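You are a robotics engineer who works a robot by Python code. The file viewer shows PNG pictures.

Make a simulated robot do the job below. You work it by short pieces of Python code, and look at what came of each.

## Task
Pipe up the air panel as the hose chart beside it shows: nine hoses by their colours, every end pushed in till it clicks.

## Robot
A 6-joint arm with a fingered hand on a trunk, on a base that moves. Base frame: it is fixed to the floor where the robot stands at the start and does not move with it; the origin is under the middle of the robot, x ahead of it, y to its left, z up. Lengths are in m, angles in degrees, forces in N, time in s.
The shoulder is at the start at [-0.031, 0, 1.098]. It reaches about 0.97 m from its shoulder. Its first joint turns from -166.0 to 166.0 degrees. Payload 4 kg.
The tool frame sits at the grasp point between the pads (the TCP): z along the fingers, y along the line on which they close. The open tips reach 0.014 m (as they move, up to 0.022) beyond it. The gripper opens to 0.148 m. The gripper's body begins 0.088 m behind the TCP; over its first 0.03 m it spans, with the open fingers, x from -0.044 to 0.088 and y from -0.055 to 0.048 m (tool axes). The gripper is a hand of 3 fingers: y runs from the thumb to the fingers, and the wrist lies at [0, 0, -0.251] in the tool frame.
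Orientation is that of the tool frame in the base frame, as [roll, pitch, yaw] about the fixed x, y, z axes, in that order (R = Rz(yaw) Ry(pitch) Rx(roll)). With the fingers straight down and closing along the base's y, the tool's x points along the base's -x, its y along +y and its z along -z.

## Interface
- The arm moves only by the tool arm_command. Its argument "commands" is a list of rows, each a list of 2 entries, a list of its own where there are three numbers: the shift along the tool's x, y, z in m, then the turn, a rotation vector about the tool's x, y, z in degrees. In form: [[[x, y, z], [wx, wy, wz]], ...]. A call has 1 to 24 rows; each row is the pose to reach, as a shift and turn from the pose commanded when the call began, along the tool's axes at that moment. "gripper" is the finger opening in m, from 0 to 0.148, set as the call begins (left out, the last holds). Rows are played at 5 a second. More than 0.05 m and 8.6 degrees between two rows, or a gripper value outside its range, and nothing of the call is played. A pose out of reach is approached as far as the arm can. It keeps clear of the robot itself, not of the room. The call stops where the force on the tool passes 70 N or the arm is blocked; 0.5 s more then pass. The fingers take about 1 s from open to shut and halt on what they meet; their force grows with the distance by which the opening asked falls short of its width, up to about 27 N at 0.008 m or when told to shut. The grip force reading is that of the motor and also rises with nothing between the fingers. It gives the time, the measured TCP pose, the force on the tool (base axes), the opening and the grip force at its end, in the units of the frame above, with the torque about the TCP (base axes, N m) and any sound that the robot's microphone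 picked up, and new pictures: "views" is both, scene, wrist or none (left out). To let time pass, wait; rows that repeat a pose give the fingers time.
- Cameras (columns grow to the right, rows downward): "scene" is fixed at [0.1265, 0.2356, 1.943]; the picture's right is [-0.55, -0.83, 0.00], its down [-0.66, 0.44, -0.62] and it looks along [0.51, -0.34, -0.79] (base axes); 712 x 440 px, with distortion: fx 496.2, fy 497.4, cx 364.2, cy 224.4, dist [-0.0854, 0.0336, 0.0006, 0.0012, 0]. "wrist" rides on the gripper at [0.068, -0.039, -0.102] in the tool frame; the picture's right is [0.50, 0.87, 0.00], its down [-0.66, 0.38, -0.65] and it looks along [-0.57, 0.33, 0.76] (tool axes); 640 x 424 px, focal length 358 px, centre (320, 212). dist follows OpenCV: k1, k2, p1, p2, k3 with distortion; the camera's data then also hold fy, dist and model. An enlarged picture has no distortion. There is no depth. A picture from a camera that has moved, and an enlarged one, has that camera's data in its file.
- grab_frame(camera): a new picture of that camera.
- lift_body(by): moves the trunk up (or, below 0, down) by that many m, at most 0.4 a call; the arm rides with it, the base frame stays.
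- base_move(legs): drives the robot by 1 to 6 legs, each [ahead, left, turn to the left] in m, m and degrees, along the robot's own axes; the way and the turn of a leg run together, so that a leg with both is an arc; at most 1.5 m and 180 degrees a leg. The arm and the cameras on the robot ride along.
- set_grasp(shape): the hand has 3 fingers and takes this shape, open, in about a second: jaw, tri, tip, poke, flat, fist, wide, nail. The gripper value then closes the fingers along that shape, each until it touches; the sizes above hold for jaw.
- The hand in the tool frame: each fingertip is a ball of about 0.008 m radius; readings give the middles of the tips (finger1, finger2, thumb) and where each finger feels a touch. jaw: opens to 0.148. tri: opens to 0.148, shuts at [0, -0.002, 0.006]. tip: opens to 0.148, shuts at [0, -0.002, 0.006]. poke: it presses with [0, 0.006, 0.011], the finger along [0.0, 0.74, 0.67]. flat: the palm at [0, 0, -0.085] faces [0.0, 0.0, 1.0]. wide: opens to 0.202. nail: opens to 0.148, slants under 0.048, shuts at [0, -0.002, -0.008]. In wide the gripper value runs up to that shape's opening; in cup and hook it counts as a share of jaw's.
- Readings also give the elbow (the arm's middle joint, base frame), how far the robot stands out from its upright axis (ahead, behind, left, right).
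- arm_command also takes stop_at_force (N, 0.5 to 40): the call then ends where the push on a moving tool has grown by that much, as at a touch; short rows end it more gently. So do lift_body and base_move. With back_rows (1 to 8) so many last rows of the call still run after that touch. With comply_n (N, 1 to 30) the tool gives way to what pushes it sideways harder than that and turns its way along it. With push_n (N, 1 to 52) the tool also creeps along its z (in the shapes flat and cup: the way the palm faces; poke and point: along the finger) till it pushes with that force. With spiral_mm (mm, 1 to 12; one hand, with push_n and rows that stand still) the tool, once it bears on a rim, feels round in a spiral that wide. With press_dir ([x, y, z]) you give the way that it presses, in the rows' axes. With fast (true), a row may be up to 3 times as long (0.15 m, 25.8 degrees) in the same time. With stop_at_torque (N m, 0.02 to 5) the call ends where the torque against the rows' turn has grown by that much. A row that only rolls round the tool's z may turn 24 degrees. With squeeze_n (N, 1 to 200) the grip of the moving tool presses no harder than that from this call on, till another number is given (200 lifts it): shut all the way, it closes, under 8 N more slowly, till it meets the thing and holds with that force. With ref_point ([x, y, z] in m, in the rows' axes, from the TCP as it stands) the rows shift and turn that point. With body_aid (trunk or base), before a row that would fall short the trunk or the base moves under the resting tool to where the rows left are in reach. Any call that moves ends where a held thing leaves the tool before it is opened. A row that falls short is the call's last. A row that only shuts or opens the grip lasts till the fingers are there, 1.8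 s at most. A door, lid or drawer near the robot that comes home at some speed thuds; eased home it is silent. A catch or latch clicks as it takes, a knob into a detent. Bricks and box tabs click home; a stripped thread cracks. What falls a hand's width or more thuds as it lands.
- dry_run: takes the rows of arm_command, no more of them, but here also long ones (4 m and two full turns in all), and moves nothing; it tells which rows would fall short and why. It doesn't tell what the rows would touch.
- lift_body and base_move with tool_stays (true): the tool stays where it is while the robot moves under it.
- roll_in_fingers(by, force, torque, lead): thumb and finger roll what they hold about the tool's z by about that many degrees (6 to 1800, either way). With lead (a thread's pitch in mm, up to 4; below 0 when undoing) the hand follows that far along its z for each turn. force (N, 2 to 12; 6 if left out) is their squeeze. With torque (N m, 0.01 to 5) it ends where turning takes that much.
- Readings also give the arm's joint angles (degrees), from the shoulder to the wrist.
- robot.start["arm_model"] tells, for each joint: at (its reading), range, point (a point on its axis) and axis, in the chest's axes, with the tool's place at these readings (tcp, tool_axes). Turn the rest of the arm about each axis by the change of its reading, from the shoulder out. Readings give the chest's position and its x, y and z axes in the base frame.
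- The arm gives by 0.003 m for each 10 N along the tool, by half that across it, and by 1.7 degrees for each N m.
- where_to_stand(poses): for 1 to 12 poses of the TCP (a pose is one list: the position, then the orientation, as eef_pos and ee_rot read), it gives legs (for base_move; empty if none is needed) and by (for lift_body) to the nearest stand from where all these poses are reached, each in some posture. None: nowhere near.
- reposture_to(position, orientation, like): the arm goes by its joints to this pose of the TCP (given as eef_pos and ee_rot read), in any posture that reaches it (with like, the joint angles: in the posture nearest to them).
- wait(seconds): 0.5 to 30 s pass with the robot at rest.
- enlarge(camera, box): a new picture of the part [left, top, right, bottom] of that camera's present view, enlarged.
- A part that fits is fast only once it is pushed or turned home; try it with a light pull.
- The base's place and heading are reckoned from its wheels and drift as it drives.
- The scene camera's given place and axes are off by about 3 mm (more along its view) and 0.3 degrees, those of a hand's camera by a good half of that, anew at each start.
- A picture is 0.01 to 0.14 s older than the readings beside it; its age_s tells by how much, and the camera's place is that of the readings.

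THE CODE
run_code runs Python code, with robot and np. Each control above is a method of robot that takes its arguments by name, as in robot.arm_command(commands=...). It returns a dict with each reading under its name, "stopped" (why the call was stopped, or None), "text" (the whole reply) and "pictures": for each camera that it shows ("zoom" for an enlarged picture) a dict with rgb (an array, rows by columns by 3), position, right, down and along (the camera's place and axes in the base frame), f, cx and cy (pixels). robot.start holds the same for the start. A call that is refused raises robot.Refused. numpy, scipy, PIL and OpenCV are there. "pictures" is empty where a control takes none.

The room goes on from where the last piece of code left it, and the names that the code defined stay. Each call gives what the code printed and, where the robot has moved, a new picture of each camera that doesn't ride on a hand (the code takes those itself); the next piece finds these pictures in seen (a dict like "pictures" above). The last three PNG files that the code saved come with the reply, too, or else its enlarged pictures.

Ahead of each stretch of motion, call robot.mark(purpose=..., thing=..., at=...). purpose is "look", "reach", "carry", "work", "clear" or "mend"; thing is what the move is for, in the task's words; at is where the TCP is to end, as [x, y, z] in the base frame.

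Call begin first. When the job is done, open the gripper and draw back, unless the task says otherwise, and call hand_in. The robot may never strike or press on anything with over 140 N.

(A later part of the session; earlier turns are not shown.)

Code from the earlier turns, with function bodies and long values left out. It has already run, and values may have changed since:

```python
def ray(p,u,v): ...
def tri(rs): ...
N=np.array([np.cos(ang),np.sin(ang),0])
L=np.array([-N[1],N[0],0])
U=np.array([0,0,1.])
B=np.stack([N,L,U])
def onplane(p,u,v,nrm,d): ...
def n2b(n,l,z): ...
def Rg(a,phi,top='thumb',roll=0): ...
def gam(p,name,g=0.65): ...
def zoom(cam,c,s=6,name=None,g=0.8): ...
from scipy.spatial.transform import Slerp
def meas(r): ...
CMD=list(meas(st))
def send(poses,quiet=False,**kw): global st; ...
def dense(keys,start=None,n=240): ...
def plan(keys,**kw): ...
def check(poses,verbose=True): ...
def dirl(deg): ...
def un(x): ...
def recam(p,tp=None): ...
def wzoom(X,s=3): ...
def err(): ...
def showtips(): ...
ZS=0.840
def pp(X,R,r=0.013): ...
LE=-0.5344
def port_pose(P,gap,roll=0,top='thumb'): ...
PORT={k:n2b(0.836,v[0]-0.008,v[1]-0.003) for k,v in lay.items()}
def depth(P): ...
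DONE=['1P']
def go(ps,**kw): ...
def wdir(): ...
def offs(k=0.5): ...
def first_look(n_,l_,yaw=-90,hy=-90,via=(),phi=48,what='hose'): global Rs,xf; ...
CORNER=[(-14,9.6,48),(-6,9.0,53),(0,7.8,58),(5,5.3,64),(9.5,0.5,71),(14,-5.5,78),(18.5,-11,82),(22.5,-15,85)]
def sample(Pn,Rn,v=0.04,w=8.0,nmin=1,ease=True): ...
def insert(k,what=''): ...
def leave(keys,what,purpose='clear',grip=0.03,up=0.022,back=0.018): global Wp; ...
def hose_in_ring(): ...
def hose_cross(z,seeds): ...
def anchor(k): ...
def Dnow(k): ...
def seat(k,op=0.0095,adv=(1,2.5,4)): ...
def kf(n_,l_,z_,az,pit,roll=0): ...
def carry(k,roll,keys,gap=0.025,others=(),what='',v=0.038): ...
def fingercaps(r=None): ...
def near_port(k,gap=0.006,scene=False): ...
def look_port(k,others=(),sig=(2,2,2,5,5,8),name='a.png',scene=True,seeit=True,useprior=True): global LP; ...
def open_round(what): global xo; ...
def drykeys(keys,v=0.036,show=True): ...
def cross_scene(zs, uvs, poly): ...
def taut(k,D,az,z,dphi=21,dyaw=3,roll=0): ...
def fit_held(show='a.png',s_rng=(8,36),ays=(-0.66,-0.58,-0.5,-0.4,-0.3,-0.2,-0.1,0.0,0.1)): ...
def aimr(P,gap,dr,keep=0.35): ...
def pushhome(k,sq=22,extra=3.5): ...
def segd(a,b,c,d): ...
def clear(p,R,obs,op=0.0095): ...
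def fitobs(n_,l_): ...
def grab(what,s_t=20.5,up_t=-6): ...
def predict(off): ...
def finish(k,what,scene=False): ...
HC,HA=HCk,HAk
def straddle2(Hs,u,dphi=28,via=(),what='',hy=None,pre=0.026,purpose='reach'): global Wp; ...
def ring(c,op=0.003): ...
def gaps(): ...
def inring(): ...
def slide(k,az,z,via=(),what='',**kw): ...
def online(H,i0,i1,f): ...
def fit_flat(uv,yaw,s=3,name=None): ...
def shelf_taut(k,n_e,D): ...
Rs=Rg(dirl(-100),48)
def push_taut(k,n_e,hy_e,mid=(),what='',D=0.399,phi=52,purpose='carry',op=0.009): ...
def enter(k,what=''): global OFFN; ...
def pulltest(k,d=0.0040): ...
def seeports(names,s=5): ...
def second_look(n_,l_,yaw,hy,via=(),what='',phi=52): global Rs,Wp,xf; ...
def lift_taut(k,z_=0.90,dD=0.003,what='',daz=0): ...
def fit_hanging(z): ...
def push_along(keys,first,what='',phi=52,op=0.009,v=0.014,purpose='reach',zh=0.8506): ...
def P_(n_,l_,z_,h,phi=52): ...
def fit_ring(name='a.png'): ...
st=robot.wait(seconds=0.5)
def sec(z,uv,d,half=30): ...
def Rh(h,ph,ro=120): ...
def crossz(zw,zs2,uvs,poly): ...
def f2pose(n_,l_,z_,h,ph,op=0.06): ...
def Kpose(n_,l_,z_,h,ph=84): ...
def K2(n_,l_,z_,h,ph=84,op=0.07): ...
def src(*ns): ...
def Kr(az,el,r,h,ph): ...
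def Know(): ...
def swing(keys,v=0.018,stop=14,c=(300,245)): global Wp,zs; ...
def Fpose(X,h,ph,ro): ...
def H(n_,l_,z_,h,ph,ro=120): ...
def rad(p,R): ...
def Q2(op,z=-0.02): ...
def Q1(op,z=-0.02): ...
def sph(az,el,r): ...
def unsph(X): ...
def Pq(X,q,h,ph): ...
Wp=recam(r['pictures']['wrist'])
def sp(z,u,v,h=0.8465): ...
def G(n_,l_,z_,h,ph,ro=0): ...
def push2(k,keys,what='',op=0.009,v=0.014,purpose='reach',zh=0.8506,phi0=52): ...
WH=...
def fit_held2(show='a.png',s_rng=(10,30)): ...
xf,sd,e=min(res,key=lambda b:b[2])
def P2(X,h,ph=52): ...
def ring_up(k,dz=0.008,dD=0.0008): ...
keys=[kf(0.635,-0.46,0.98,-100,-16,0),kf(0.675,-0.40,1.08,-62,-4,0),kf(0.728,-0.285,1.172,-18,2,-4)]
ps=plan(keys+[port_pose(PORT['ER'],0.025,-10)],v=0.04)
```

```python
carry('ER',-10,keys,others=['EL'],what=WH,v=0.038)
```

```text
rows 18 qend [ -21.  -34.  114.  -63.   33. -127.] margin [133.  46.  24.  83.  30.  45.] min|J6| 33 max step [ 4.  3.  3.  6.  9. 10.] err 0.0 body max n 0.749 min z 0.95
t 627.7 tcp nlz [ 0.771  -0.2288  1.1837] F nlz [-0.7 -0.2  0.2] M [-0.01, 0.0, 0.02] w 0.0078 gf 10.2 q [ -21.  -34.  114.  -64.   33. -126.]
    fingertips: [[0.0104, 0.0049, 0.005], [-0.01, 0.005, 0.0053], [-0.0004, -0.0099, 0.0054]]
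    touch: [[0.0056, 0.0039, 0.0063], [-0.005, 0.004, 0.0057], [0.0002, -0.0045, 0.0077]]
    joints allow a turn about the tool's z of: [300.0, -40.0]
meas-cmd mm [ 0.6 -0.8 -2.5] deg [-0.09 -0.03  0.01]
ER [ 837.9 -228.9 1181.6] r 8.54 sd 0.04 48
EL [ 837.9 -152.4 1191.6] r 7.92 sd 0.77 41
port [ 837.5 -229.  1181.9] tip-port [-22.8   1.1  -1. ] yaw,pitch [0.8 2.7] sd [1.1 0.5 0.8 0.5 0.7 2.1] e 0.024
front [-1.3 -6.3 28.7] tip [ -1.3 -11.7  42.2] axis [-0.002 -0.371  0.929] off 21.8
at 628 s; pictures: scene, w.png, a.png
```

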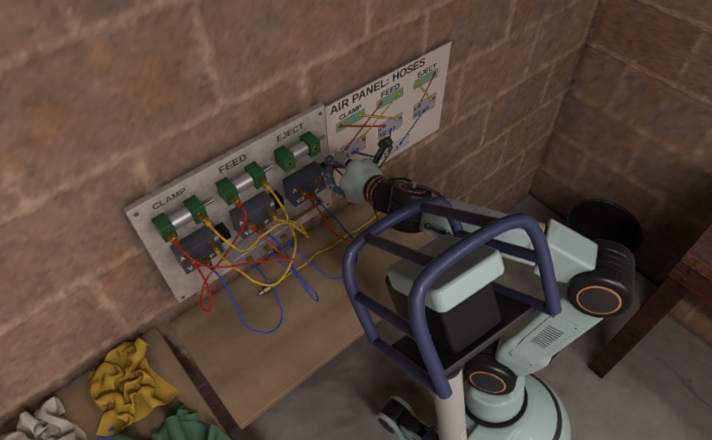

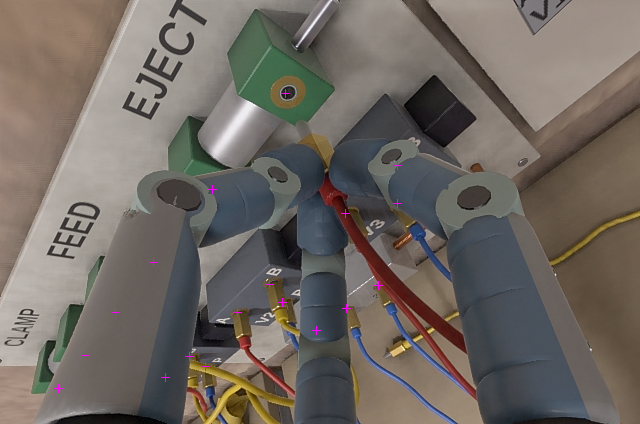

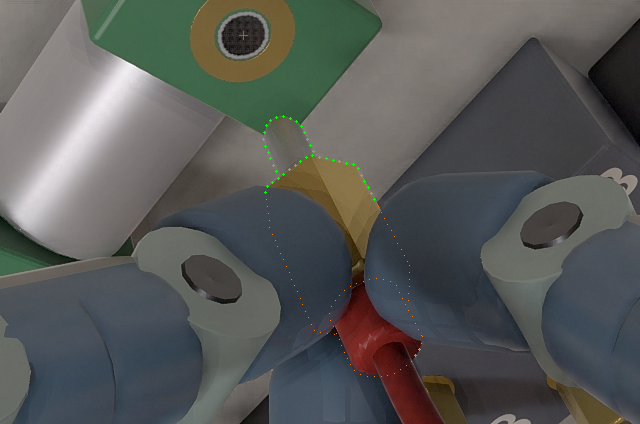

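```python
finish('ER',WH,scene=True)
```

```text
scene tie refused [ 0.  -2.2  1.6] 0.22 48
port [ 837.5 -229.  1181.9] tip-port [-22.7   1.1  -1.1] yaw,pitch [0.8 2.8] sd [0.9 0.4 0.7 0.5 0.6 2. ] e 0.026
front [-1.3 -6.2 28.8] tip [ -1.4 -11.7  42.3] axis [-0.002 -0.373  0.928] off 21.9
meas-cmd mm [ 0.2  1.8 -1.2] deg [-0.09 -0.01  0.17] w 0.0077 gf 9.8 F [-0.2, -0.7, -0.5]
ER [ 837.5 -227.6 1183. ] r 8.51 sd 0.06 42
scene tie refused [ 0.  -0.8  2.5] 0.2 44
port [ 837.6 -227.6 1182.9] tip-port [-5.9  0.6 -1.5] yaw,pitch [-0.1  0.1] sd [0.9 0.4 0.7 0.5 0.7 2. ] e 0.032
front [-1.3 -6.2 28.9] tip [ -1.2 -11.6  42.4] axis [ 0.004 -0.374  0.928] off 21.9
entered: tip [ 2.  -1.2  0.4] F [-3.  -0.5  0.2] None
False ['1P', 'M1', '2P', 'M2', 'FL', '1A', '2A', 'CL', '1B', 'FR', '2B', 'CR', 'M3', '3P', '3A']
at 630 s; pictures: scene, b.png, a.png
```

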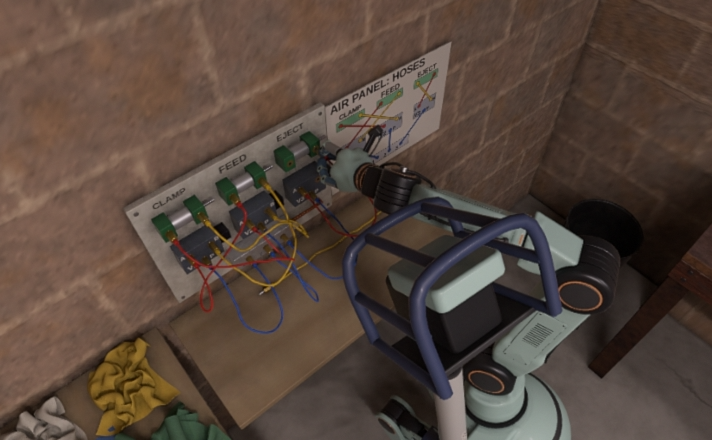

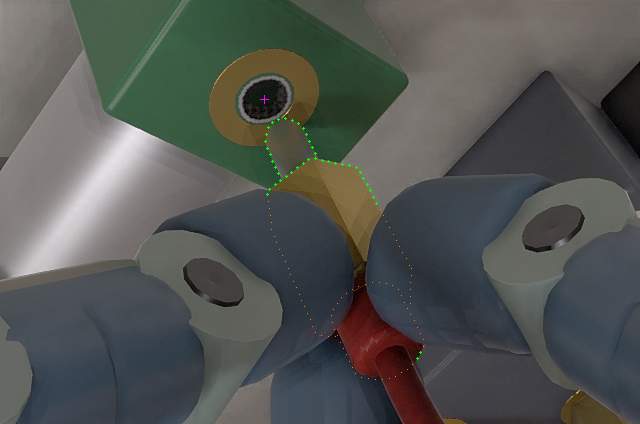

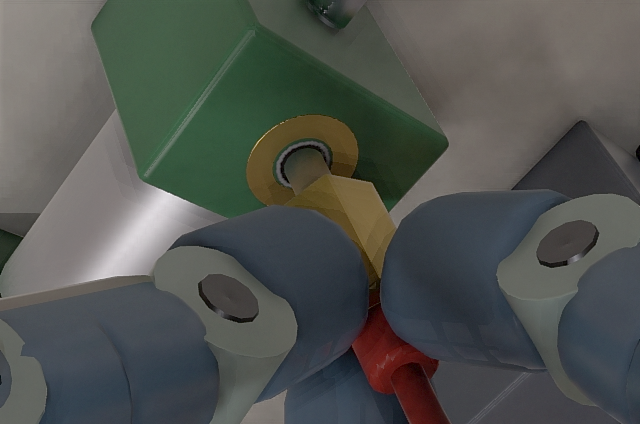

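```python
if pushhome('ER'):
    pulltest('ER');DONE.append('ER')
else:
    z=wzoom(PORT['ER']-0.012*N,3.0);gam(z,'a.png',0.65)
print(DONE)
```

```text
t 633.0 tcp nlz [ 0.8067 -0.2276  1.1916] F nlz [-10.6  -1.7   1. ] M [-0.05, 0.09, 0.1] w 0.0078 gf 22.0 q [ -17.  -28.  106.  -52.   32. -138.]
    fingertips: [[0.0077, 0.004, 0.0052], [-0.0072, 0.0039, 0.0051], [0.0003, -0.0035, 0.0016]]
    touch: [[0.0049, 0.0052, 0.0134], [-0.007, 0.0032, 0.0122], [-0.0028, -0.003, 0.0096]]
    joints allow a turn about the tool's z of: [310.0, -30.0]
    heard: snap
    stopped in row 10: the force on the tool changed by as much as was asked; the commanded pose now lies on the row's line, as far along as the tool got
tip [12.7  0.5  3.3]
pull: F [ 1.  -1.9  4.7] tip [11.9 -0.   2.9] None
['1P', 'M1', '2P', 'M2', 'FL', '1A', '2A', 'CL', '1B', 'FR', '2B', 'CR', 'M3', '3P', '3A', 'ER']
at 634 s; pictures: scene, a.png
```

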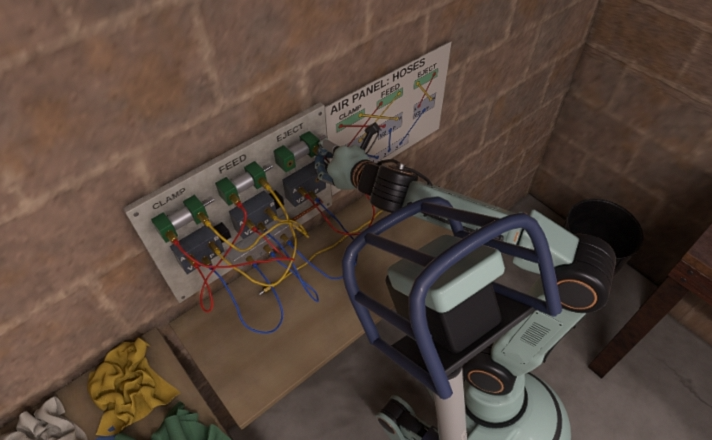

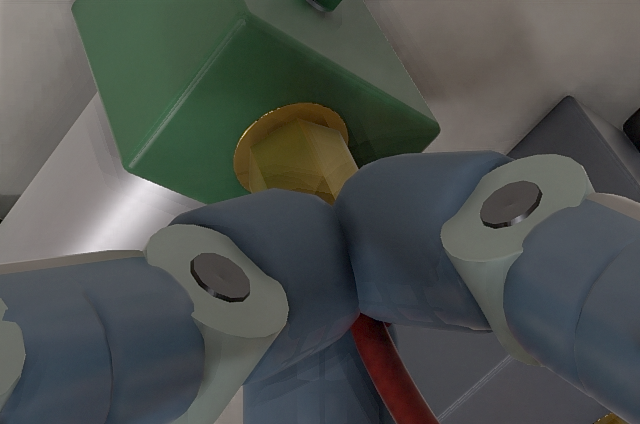

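```python
r=send([(CMD[0]-0.002*N,CMD[1])]*2,quiet=True);print(np.round(B@np.array(r.get('mean force',r['ft_force'])),1),depth(PORT['ER']),r['grasp_force'],r['stopped'])
z=wzoom(PORT['ER']-0.012*N,3.0);gam(z,'a.png',0.65)
zs=zoom('scene',(385,210),6,'b.png',0.7)
```

```text
[ 4.3 -1.9  4.8] [11.5  0.   2.5] 22.3 None
at 635 s; pictures: scene, a.png, b.png
```

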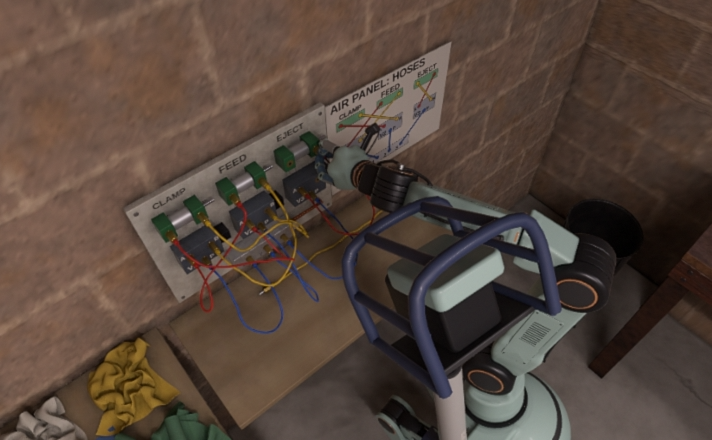

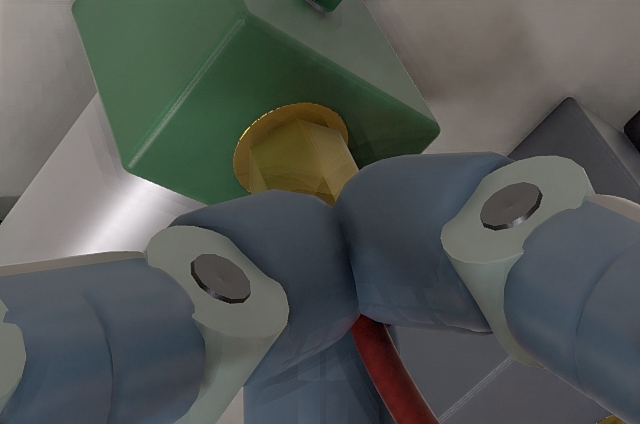

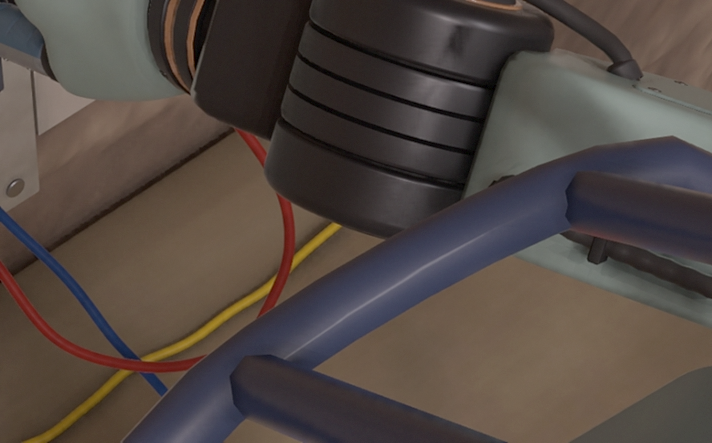

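```python
lk=[G(0.745,-0.255,1.228,-8,25,-8),G(0.735,-0.375,1.16,-42,38,0),G(0.775,-0.425,1.0,-64,50,0)]
k1=(CMD[0]-0.02*N+0.02*wdir(),CMD[1])
if drykeys([k1]+lk):
    leave(lk,WH,up=0.02,back=0.02)
    zs=zoom('scene',(335,215),3,'b.png',0.7)
```

```text
14 [  4. -10. 103. -40.  61. -99.] minJ1 -29 maxJ6 65 every row is in reach
rows 15 qend [  4. -10. 103. -40.  61. -99.] margin [135.  50.  40. 107.  50.  36.] min|J6| 32 max step [5. 4. 2. 3. 9. 4.] err 0.0 body max n 0.796 min z 1.037
t 639.6 tcp nlz [ 0.7788 -0.4248  0.998 ] F nlz [-0.3 -0.1  0.1] M [0.0, -0.02, 0.02] w 0.0307 gf 0.1 q [  4.  -9. 102. -41.  61. -98.]
    fingertips: [[0.0196, 0.0123, 0.0068], [-0.0199, 0.0119, 0.0066], [-0.0001, -0.0233, 0.006]]
    joints allow a turn about the tool's z of: [270.0, -70.0]
meas-cmd mm [ 3.8  0.2 -2. ] deg [-0.01 -0.45 -0.24]
at 640 s; pictures: scene, w.png, b.png
```

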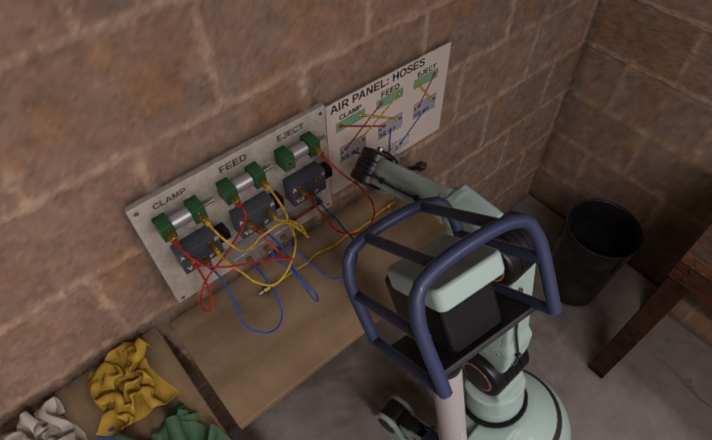

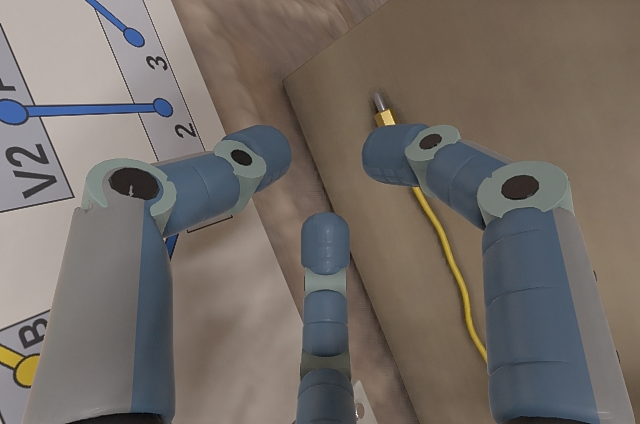

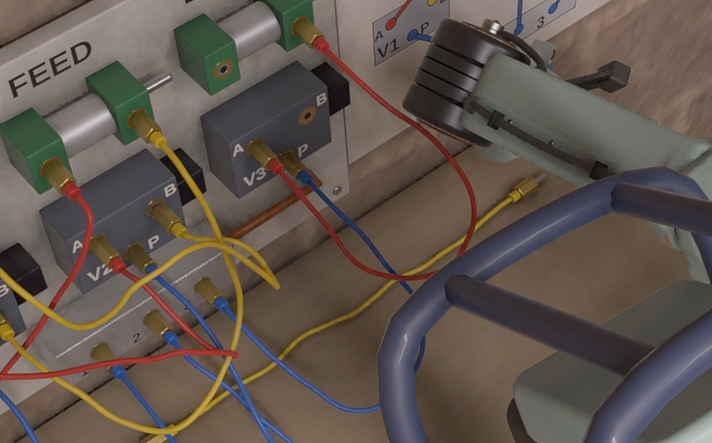

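```python
print('shelf back edge',[np.round(B@onplane(Wp,*u,U,0.84)*1000) for u in [(285,82),(318,165),(400,385)]],'fitting',np.round(B@onplane(Wp,383,112,U,0.8465)*1000))
WH='yellow hose (V3 B to EJECT left)'
first_look(811,-470,yaw=-88,hy=-74,phi=53,via=[G(0.788,-0.44,0.94,-70,53)],what=WH)
zs=zoom('scene',(335,215),3,'b.png',0.7)
```

```text
shelf back edge [array([ 890., -531.,  840.]), array([ 891., -452.,  840.]), array([ 900., -234.,  840.])] fitting [ 813. -465.  846.]
rows 5 qend [  3.   3. 103. -43.  58. -81.] margin [157.  75.  44. 121.  54.  74.] min|J6| 58 max step [2. 4. 0. 2. 2. 7.] err 0.0 body max n 0.837 min z 0.929
t 641.1 tcp nlz [ 0.8118 -0.4146  0.8832] F nlz [ 0.5  0.6 -0.1] M [0.0, 0.02, -0.03] w 0.0113 gf 0.0 q [  3.   4. 102. -43.  58. -80.]
    fingertips: [[0.0123, 0.0066, 0.006], [-0.0122, 0.0072, 0.006], [-0.0001, -0.0138, 0.0059]]
    joints allow a turn about the tool's z of: [250.0, -90.0]
meas-cmd mm [ 6.7 -0.5 -4. ] deg [-0.12  0.07 -0.14]
6.8 [ 813.  -466.3  846.5  -89.8   -0.    35.8] 0.075
at 641 s; pictures: scene, w.png, a.png, b.png
```

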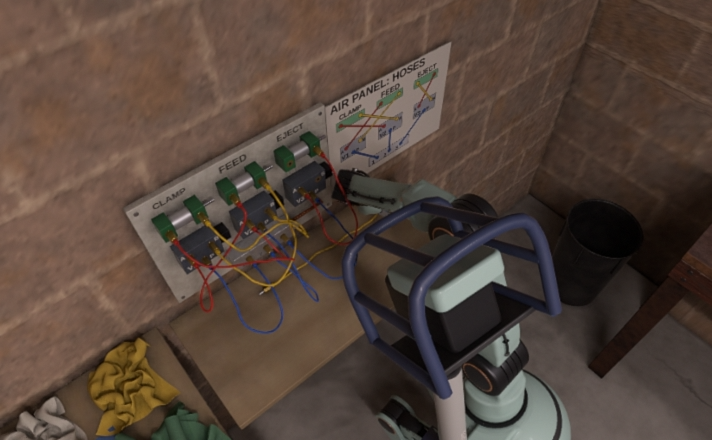

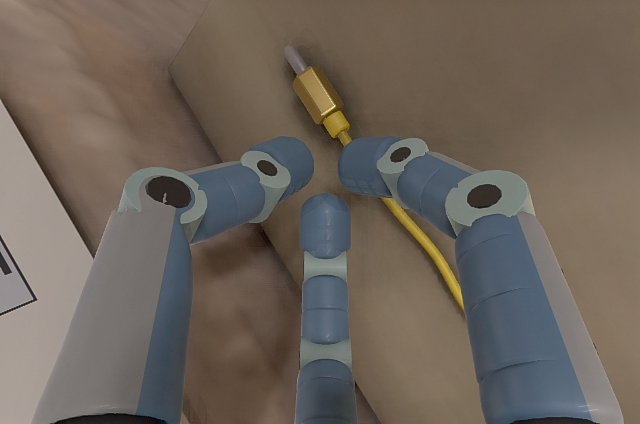

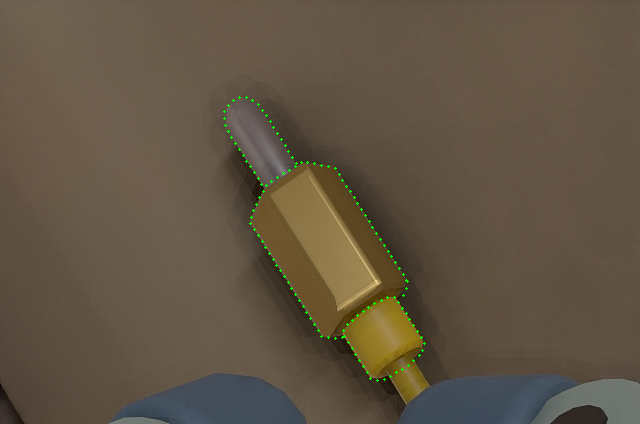

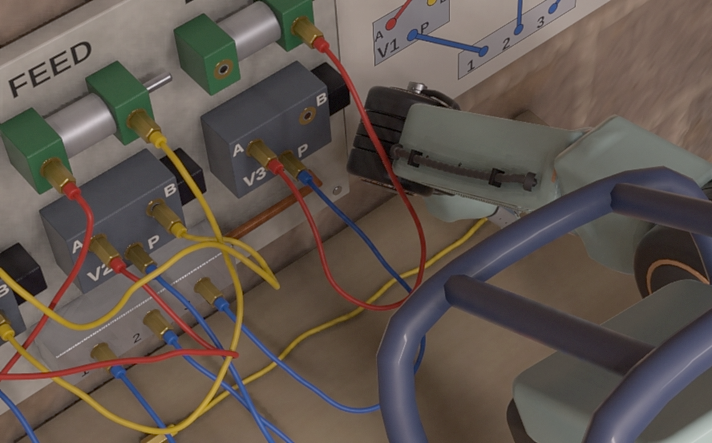

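```python
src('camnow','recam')
p=robot.grab_frame(camera='wrist')['pictures']['wrist'];print(np.round(B@(np.array(p['position'])-np.array(st['pictures']['wrist']['position']))*1000,1))
```

```text
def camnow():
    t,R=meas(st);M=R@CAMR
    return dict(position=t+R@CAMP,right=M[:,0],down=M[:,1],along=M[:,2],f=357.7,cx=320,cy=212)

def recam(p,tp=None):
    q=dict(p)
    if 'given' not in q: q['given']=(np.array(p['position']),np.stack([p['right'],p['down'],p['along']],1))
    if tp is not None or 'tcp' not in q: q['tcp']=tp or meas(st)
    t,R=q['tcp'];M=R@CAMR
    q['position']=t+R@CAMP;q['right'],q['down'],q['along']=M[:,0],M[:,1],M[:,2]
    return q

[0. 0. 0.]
at 641 s; pictures: none, as the robot has not moved
```

```python
c,a,_=un(xf);X0=c-0.047*a;X0[2]=0.859
p,R=pp(X0,Rs,0.0131);robot.mark(purpose='reach',thing=WH,at=p.tolist())
send(plan([(p-offs(0.6),R)],v=0.02),gripper=0.0095);print(err());showtips()
```

```text
t 642.0 tcp nlz [ 0.814  -0.4225  0.8657] F nlz [-0.1 -0.2 -0.7] M [-0.01, 0.02, -0.03] w 0.0095 gf 0.2 q [  4.   6. 103. -44.  56. -80.]
    fingertips: [[0.0105, 0.0056, 0.0058], [-0.0107, 0.0073, 0.0059], [0.0007, -0.0124, 0.0058]]
    joints allow a turn about the tool's z of: [250.0, -90.0]
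meas-cmd mm [ 4.8 -1.9 -4.4] deg [ 0.1   0.03 -0.14]
tips nlz mm [[803.7, -424.4, 857.7], [823.7, -417.4, 856.6], [817.0, -435.6, 868.5]]
at 642 s; pictures: scene
```

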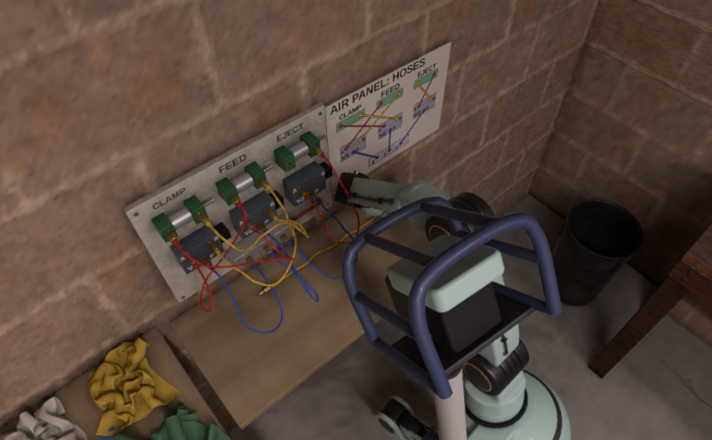

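```python
NE=0.797;c,a,_=un(xf);o1=offs(0.75)+0.0002*U;o2=offs(0.45)+0.0003*U
def P3(X,R,o): p,R=pp(X,R,0.0131);return (p-o,R)
X0=c-0.041*a;X0[2]=0.8505;X1=c-0.026*a;X1[2]=0.8503
ps=[P3(X0,Rs,o1),P3(X1,Rg(dirl(-78),52),o1)]
cor=[P3(n2b(NE,LE-x/1000,ZS+z/1000),Rg(dirl(-92),ph),o2) for x,z,ph in CORNER]
ps+=sample(*dense([P3(n2b(0.808,-0.475,0.8503),Rg(dirl(-90),50),offs(0.6)),cor[0]],start=ps[-1]),v=0.018)+cor[1:]
check(ps)
robot.mark(purpose='carry',thing=WH+': slide it over the shelf edge',at=ps[-1][0].tolist())
r=go(ps,gripper=0.0095);showtips();print(err())
z=wzoom(n2b(NE,-0.565,0.822),2.4);gam(z,'b.png',0.65)
```

```text
rows 16 qend [  35.   19.   83.    4.   65. -119.] margin [129.  90.  43. 119.  50.  53.] min|J6| 55 max step [ 4.  2.  3. 10.  3.  9.] err 0.0 body max n 0.86 min z 0.893
t 645.7 tcp nlz [ 0.8004 -0.564   0.8312] F nlz [-0.6 -1.9  0.6] M [0.03, 0.0, 0.12] w 0.0094 gf 0.0 q [  35.   20.   82.    4.   65. -119.]
    fingertips: [[0.012, 0.0072, 0.0065], [-0.0107, 0.0073, 0.0059], [0.0007, -0.0124, 0.0058]]
    touch: [[0.0278, 0.0257, -0.011], -, -]
    joints allow a turn about the tool's z of: [290.0, -50.0]
tips nlz mm [[788.7, -556.9, 824.1], [811.4, -557.6, 824.8], [799.3, -576.8, 826.5]]
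meas-cmd mm [ 5.8 -2.  -2. ] deg [ 0.19 -0.31 -0.13]
at 646 s; pictures: scene, b.png
```

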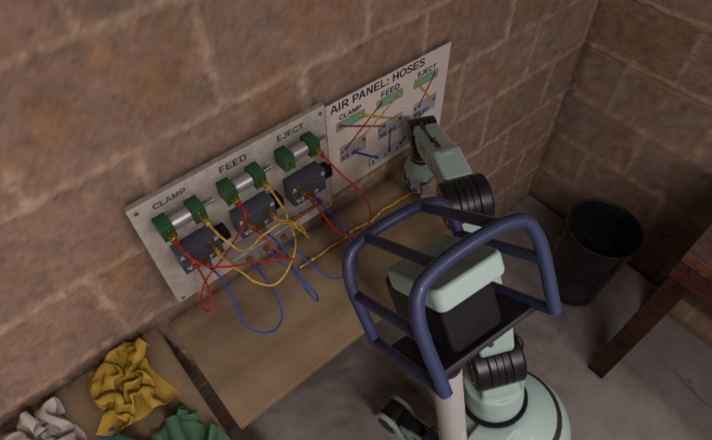

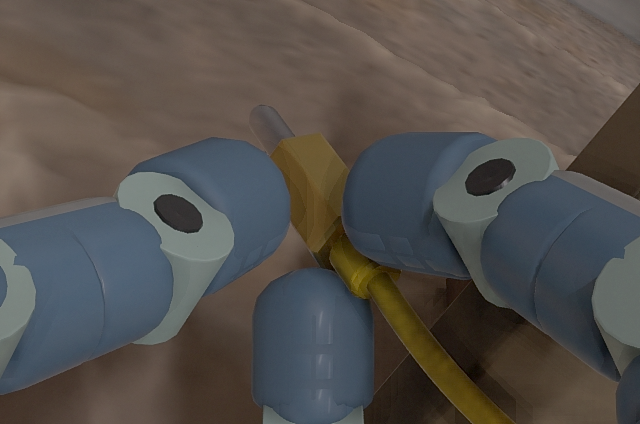

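```python
NE=0.799
k=P3(n2b(NE,LE-0.0275,ZS-0.0225),Rg(dirl(-91),87),offs(0.8))
robot.mark(purpose='carry',thing=WH+': slide it over the shelf edge',at=k[0].tolist())
send(plan([k],v=0.006,ease=False),quiet=True)
p,R=pp(n2b(NE,LE-0.026,ZS-0.0255),Rg(-L,88),0.0185)
robot.mark(purpose='reach',thing=WH,at=p.tolist())
send(plan([(p-offs(0.8),R)],v=0.004,ease=False),gripper=0.021);print(err())
xo=fit_hanging(wzoom(n2b(NE,-0.567,0.811),2.4))
```

```text
t 647.2 tcp nlz [ 0.799  -0.57    0.8189] F nlz [-1.1  0.7  0.5] M [0.05, -0.01, 0.0] w 0.0207 gf 0.0 q [  37.   22.   81.    7.   65. -124.]
    fingertips: [[0.0155, 0.0089, 0.0055], [-0.0157, 0.0095, 0.006], [0.0003, -0.019, 0.0064]]
    joints allow a turn about the tool's z of: [290.0, -40.0]
meas-cmd mm [ 3.9 -1.7 -4.1] deg [ 0.1  -0.1  -0.14]
grid 3.62 [ 802.4 -578.8  793.   -90.4  -51.5    8.1] [0.5 0.2 1.  0.8 0.9 1.3] 0.043
tips (s,side,up) mm [[26.6, -19.0, -1.1], [26.7, 12.2, -2.0], [9.3, -3.7, 20.7]]
s20 (n,x,z) [802.5  31.9 -31.4]
at 647 s; pictures: scene, a.png
```

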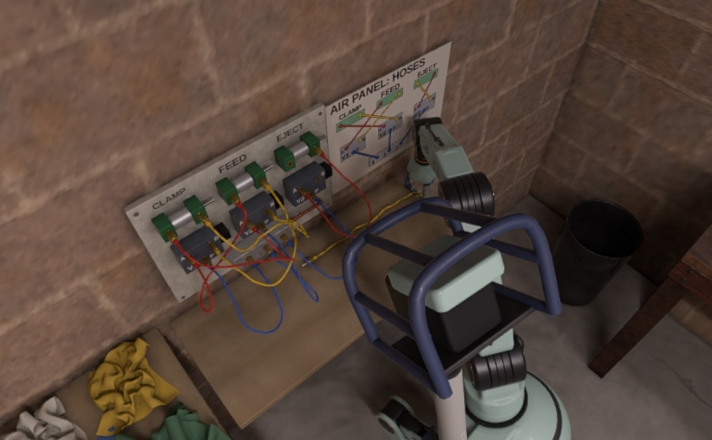

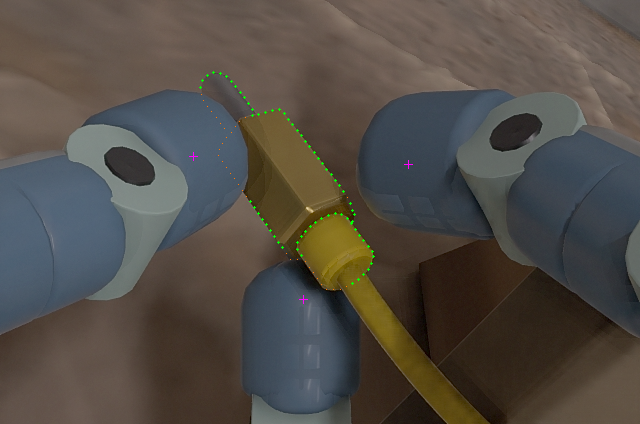

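```python
x=grab(WH,s_t=20.0,up_t=-7)
if x is not None: print('axis at z=5',np.round((HC+HA*(0.005-HC[2])/HA[2])*1000,1))
zs=zoom('scene',(335,225),3,'b.png',0.7)
```

```text
shift nlz [ 3.4  0.1 -8.6]
t 649.0 tcp nlz [ 0.8038 -0.5694  0.8121] F nlz [0.1 0.6 0. ] M [-0.02, -0.01, 0.03] w 0.0119 gf 9.6 q [  36.   23.   80.    7.   65. -123.]
    mean force: [0.15, 0.25, 0.02]
    fingertips: [[0.0118, 0.0073, 0.0053], [-0.0108, 0.0065, 0.0052], [0.0002, -0.0104, 0.0052]]
    touch: [[0.0065, 0.0055, 0.0043], [-0.006, 0.0025, 0.0041], [0.0001, -0.0065, 0.0067]]
    joints allow a turn about the tool's z of: [290.0, -50.0]
t 650.5 tcp nlz [ 0.7837 -0.5696  0.8808] F nlz [ 0.1 -0.  -0.1] M [-0.02, 0.0, 0.0] w 0.012 gf 10.5 q [  35.   14.   83.   -1.   67. -119.]
    fingertips: [[0.0118, 0.0073, 0.0053], [-0.0108, 0.0065, 0.0052], [0.0002, -0.0104, 0.0052]]
    touch: [[0.0067, 0.0053, 0.0036], [-0.0058, 0.0029, 0.0046], [-0.0001, -0.0049, 0.0072]]
    joints allow a turn about the tool's z of: [290.0, -50.0]
centre [-0.      0.0024  0.005 ]
grid 1.71 [ 785.4 -575.6  861.2  -84.2  -60.1   32.8] [0.4 0.2 0.7 0.8 0.4 3.2] 0.05
front [-1.7 -2.5 20.4] tip [-2.5 -7.4 34.1] axis [-0.052 -0.337  0.94 ] off 20.0
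axis at z=5 [-0.8  3.   5. ]
at 651 s; pictures: scene, a.png, b.png
```

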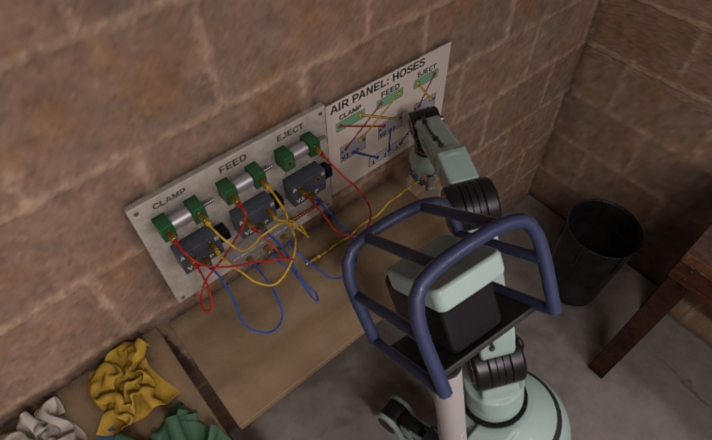

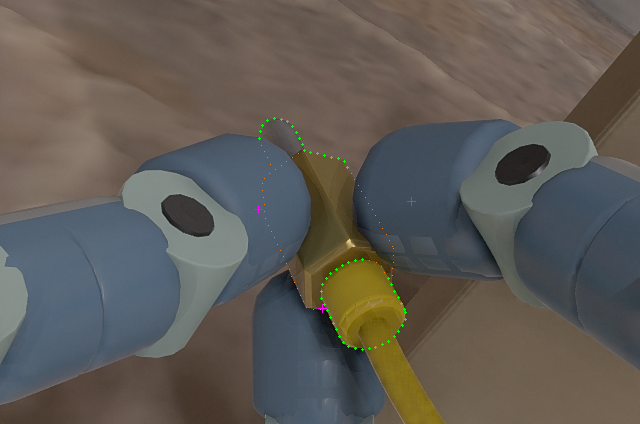

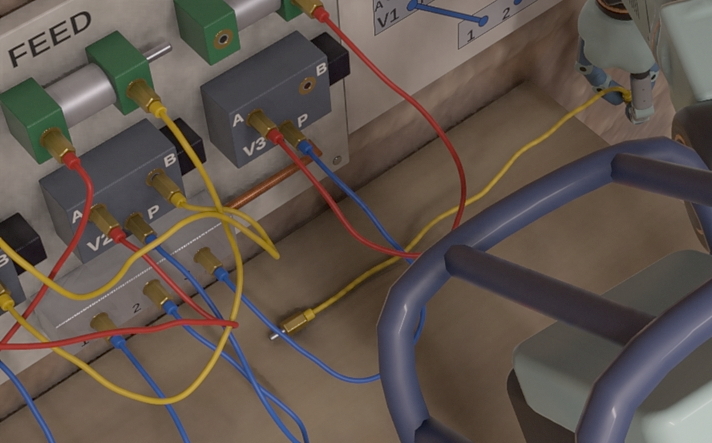

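```python
predict(15)
kA=[kf(0.735,-0.57,1.03,-86,-46,0),kf(0.675,-0.53,1.19,-78,-30,0)]
top=kf(0.652,-0.515,1.285,-74,-22,0)
kB=[kf(0.66,-0.49,1.225,-64,-18,0),kf(0.715,-0.43,1.15,-36,-6,-3),kf(0.762,-0.355,1.105,-12,0,-8),kf(0.772,-0.27,1.092,-2,0,-10)]
print(drykeys(kA+[top],v=0.04))
for roll in (0,-10,-20):
    print(roll,drykeys(kA+[top]+kB+[port_pose(PORT['3B'],0.025,roll),port_pose(PORT['3B'],-0.02,roll)],v=0.045))
```

```text
13 [  19.  -18.   70.  -42.   87. -125.] minJ1 19 maxJ6 87 every row is in reach
True
25 [ -13.  -26.  125. -112.   21.  -65.] minJ1 -16 maxJ6 87 every row is in reach
0 True
24 [ -16.  -25.  125. -109.   27.  -76.] minJ1 -19 maxJ6 87 every row is in reach
-10 True
25 [ -18.  -24.  125. -109.   32.  -86.] minJ1 -22 maxJ6 87 every row is in reach
-20 True
at 651 s; pictures: scene
```

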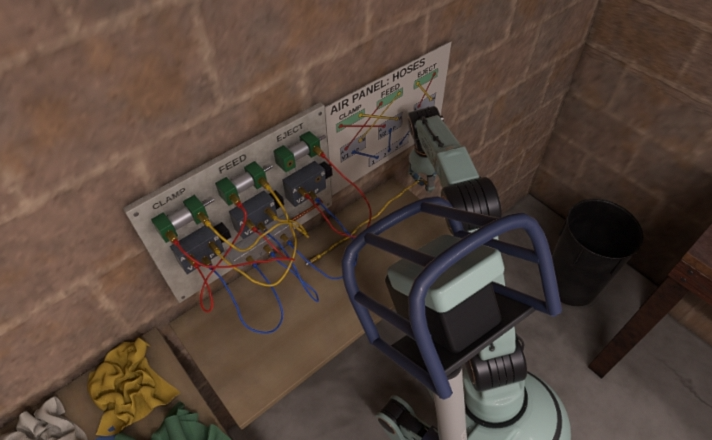

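```python
Pn,Rn=dense(kA+[top]);cst=np.maximum(np.linalg.norm(np.diff(Pn,axis=0),axis=1)/np.interp(Pn[1:,2],[0.88,0.93,1.13,1.22,1.29],[0.022,0.04,0.04,0.02,0.012]),np.degrees((Rn[:-1].inv()*Rn[1:]).magnitude())/8)+1e-9
s_=np.r_[0,np.cumsum(cst)];n_=int(np.ceil(s_[-1]));ss=np.minimum(np.arange(1,n_+1)/n_*s_[-1],s_[-1]);sl=Slerp(s_,Rn)
ps=[(np.array([np.interp(x_,s_,Pn[:,j]) for j in range(3)]),sl(x_).as_matrix()) for x_ in ss];check(ps)
robot.mark(purpose='carry',thing=WH,at=port_pose(PORT['3B'],-0.014,-5)[0].tolist())
r=go(ps,views='wrist');Wp=recam(r['pictures']['wrist']);gam(Wp,'w.png',0.7)
```

```text
rows 15 qend [  19.  -18.   70.  -42.   87. -125.] margin [129.  66.  64. 122.  28.  47.] min|J6| 67 max step [2. 4. 2. 5. 2. 2.] err 0.0 body max n 0.827 min z 0.985
t 654.0 tcp nlz [ 0.6545 -0.5143  1.2833] F nlz [-0.4  0.2 -0.2] M [-0.04, -0.02, 0.01] w 0.0115 gf 9.6 q [  18.  -18.   70.  -42.   87. -124.]
    fingertips: [[0.0118, 0.0073, 0.0053], [-0.0101, 0.0071, 0.0043], [0.0002, -0.0104, 0.0052]]
    touch: [[0.0067, 0.0053, 0.0036], [-0.0062, 0.0037, 0.0042], [0.0001, -0.0046, 0.0066]]
    joints allow a turn about the tool's z of: [290.0, -40.0]
at 654 s; pictures: scene, w.png
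```

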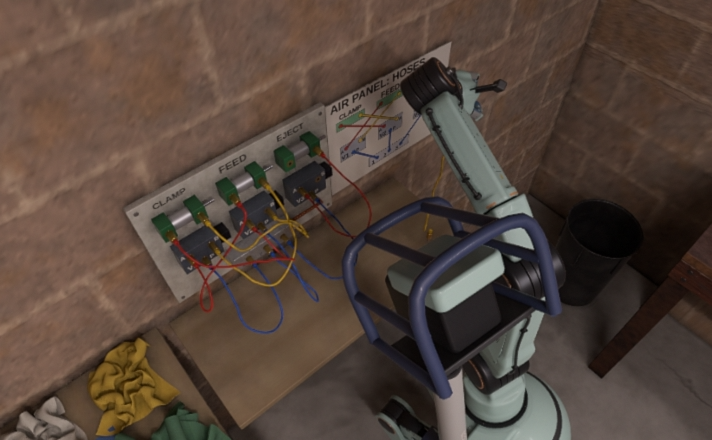

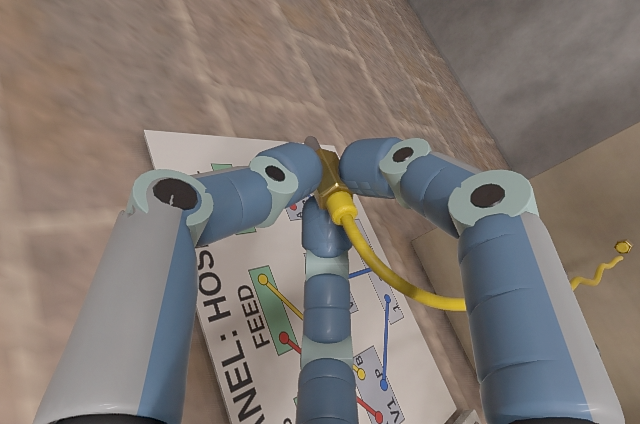

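```python
X,e=tri([ray(Wp,622,246),ray(seen['scene'],428,233)]);print(np.round(B@X*1000),e)
w2=robot.grab_frame(camera='wrist');print(w2['text'][:80]);W2=recam(w2['pictures']['wrist']);gam(W2,'w.png',0.7)
zs=zoom('scene',(425,225),5,'b.png',0.7)
```

```text
[ 639. -421.  902.] [np.float64(0.0013959371592016337), np.float64(0.001395937159201756)]
taken
at 657 s; pictures: w.png, b.png
```

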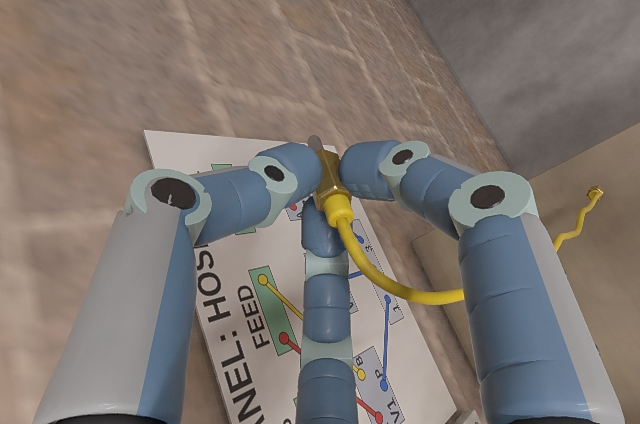

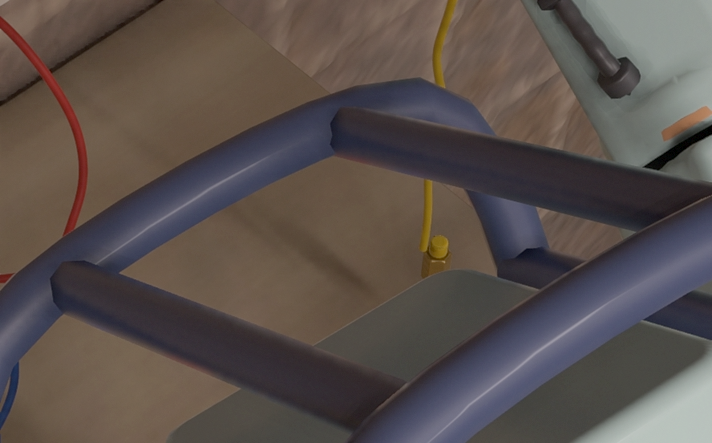

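```python
kB=[kf(0.655,-0.505,1.228,-68,-19,0),kf(0.715,-0.435,1.15,-36,-6,-2),kf(0.762,-0.355,1.105,-12,0,-4),kf(0.772,-0.27,1.092,-2,0,-5)]
carry('3B',-5,kB,others=[],what=WH,v=0.032)
zs=zoom('scene',(375,225),3,'b.png',0.7)
```

```text
rows 16 qend [ -19.  -32.  131. -104.   28.  -76.] margin [145.  46.  14.  52.  28.  48.] min|J6| 12 max step [ 7.  4. 10. 17.  9. 15.] err 0.0 body max n 0.705 min z 1.068
t 664.2 tcp nlz [ 0.7818 -0.227   1.0892] F nlz [ 0.2 -0.3 -0.2] M [0.01, 0.01, 0.0] w 0.0106 gf 9.9 q [ -18.  -31.  131. -107.   28.  -73.]
    fingertips: [[0.0112, 0.0055, 0.0035], [-0.01, 0.0053, 0.0047], [-0.0004, -0.0125, 0.0062]]
    touch: [[0.0066, 0.0034, 0.0038], [-0.0052, 0.0026, 0.0048], [0.0002, -0.0069, 0.0058]]
    joints allow a turn about the tool's z of: [240.0, -100.0]
meas-cmd mm [ 3.8 -0.9 -2.9] deg [-0.22 -0.43 -0.22]
3B [ 837.9 -224.8 1087.8] r 8.57 sd 0.03 48
port [ 837.4 -225.  1088.1] tip-port [-19.6  -1.2  -3. ] yaw,pitch [2.5 1.6] sd [1.2 0.5 0.7 0.8 1.1 3.1] e 0.175
front [-1.5 -0.9 21.8] tip [-2.7 -5.  35.8] axis [-0.085 -0.279  0.956] off 17.0
at 664 s; pictures: scene, w.png, a.png, b.png
```

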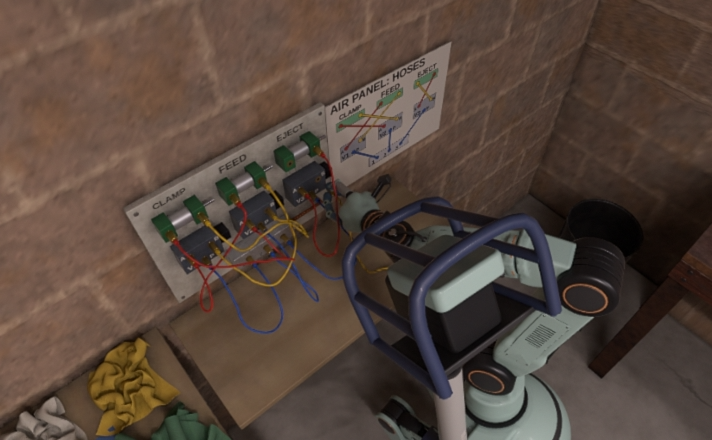

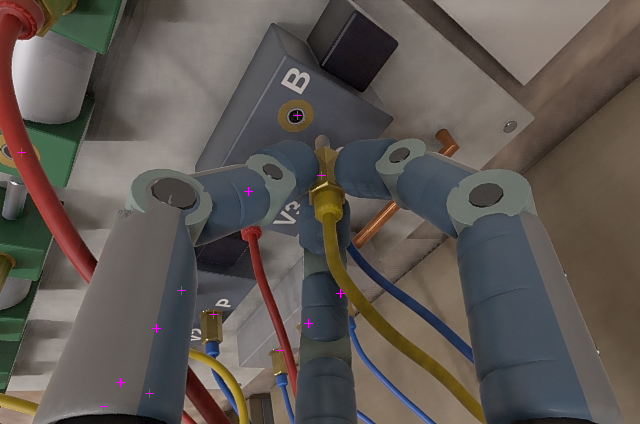

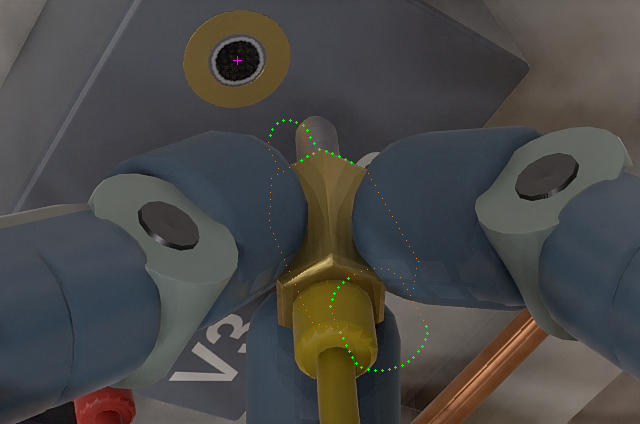

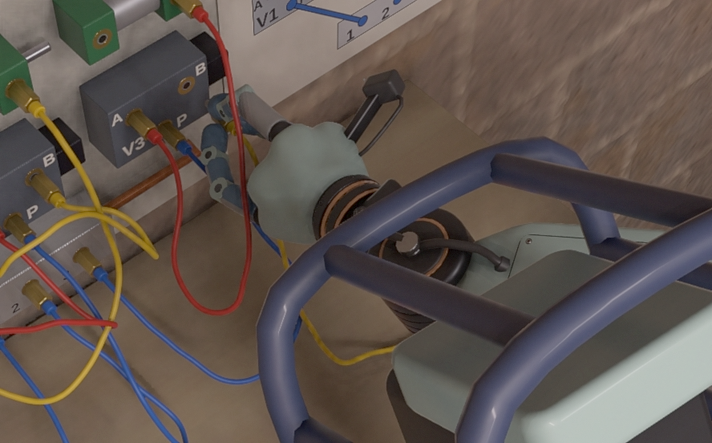

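```python
x=fit_held('a.png',(10,22),(-0.2,-0.12,-0.05,0.02,0.1))
look_port('3B',scene=True,seeit=False,name='b.png')
```

```text
centre [-0.      0.0002  0.005 ]
grid 1.99 [ 801.5 -228.2 1084.9   -6.7   -8.6   25.1] [0.6 0.3 0.4 0.4 0.3 2.6] 0.058
front [ 0.  -0.7 20.2] tip [ 0.9 -2.  34.7] axis [ 0.058 -0.091  0.994] off 6.2
port [ 837.4 -225.  1088.1] tip-port [-21.2  -4.7  -5.7] yaw,pitch [-6.7 -8.6] sd [0.2 0.1 0.2 0.3 0.2 2. ] e 0.071
front [-0.2 -0.5 20.6] tip [ 0.6 -1.8 35.1] axis [ 0.058 -0.091  0.994] off 6.2
at 664 s; pictures: a.png, b.png
```

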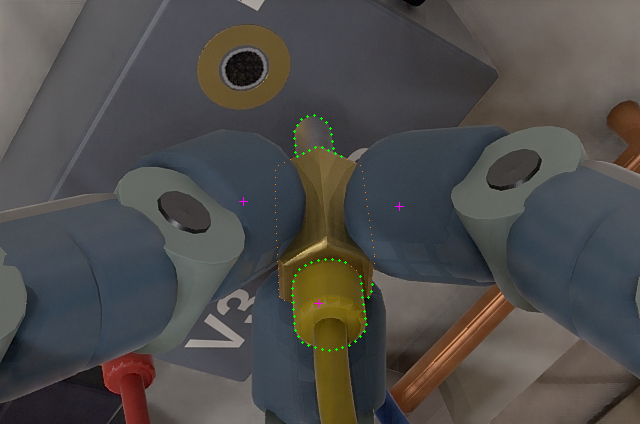

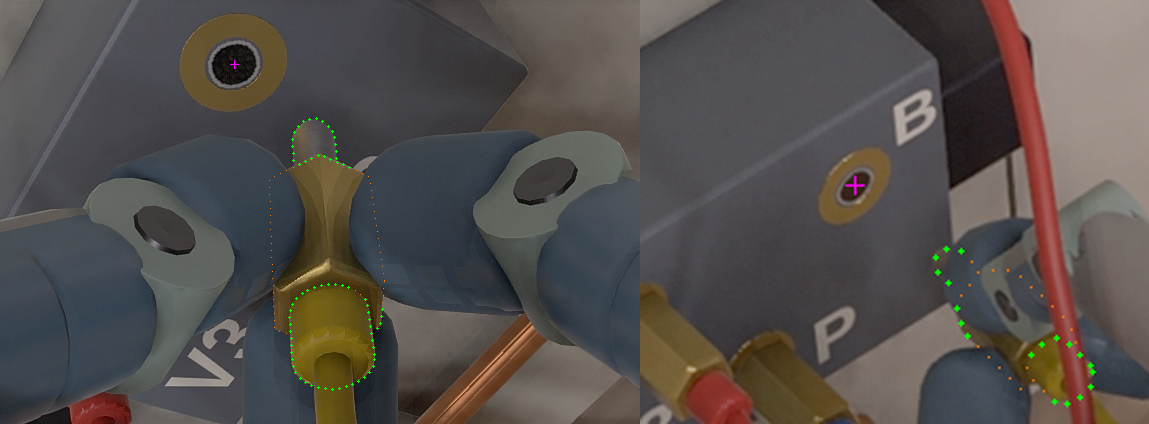

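```python
finish('3B',WH,scene=False)
```

```text
port [ 837.4 -225.  1088.1] tip-port [-21.3  -4.7  -5.6] yaw,pitch [-6.7 -8.6] sd [0.5 0.2 0.3 0.3 0.3 2. ] e 0.047
front [-0.2 -0.5 20.5] tip [ 0.7 -1.9 35. ] axis [ 0.059 -0.092  0.994] off 6.3
meas-cmd mm [ 4.5 -2.4 -4.9] deg [ 0.   -0.02 -0.23] w 0.0106 gf 10.3 F [-0.6, 1.5, -0.2]
3B [ 837.4 -226.5 1086.5] r 8.43 sd 0.35 39
port [ 837.9 -226.2 1086.3] tip-port [-3.4 -0.9 -2.4] yaw,pitch [ 0.  -0.9] sd [0.5 0.3 0.3 0.3 0.3 2.1] e 0.038
front [-0.1 -0.5 20.6] tip [ 0.7 -1.7 35.1] axis [ 0.058 -0.085  0.995] off 5.9
entered: tip [ 3.4  2.1 -0.5] F [-5.2 -1.1  0. ] None
t 669.0 tcp nlz [ 0.8185 -0.2269  1.0892] F nlz [-26.1  -1.1  -1. ] M [-0.03, 0.05, 0.0] w 0.0114 gf 21.4 q [  -7.  -25.  133. -161.   28.  -23.]
    fingertips: [[0.0098, 0.0068, 0.0042], [-0.0093, 0.0062, 0.0049], [0.0, -0.01, 0.0035]]
    touch: [[0.0059, 0.0048, 0.0046], [-0.0045, 0.004, 0.0039], [0.0, -0.006, 0.0054]]
    joints allow a turn about the tool's z of: [190.0, -150.0]
    heard: snap
tip [15.6  0.6  1.8]
pull: F [ 3.5 -3.2  0. ] tip [15.3 -0.1  1.4] None
True ['1P', 'M1', '2P', 'M2', 'FL', '1A', '2A', 'CL', '1B', 'FR', '2B', 'CR', 'M3', '3P', '3A', 'ER', '3B']
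at 670 s; pictures: scene, b.png, a.png
```

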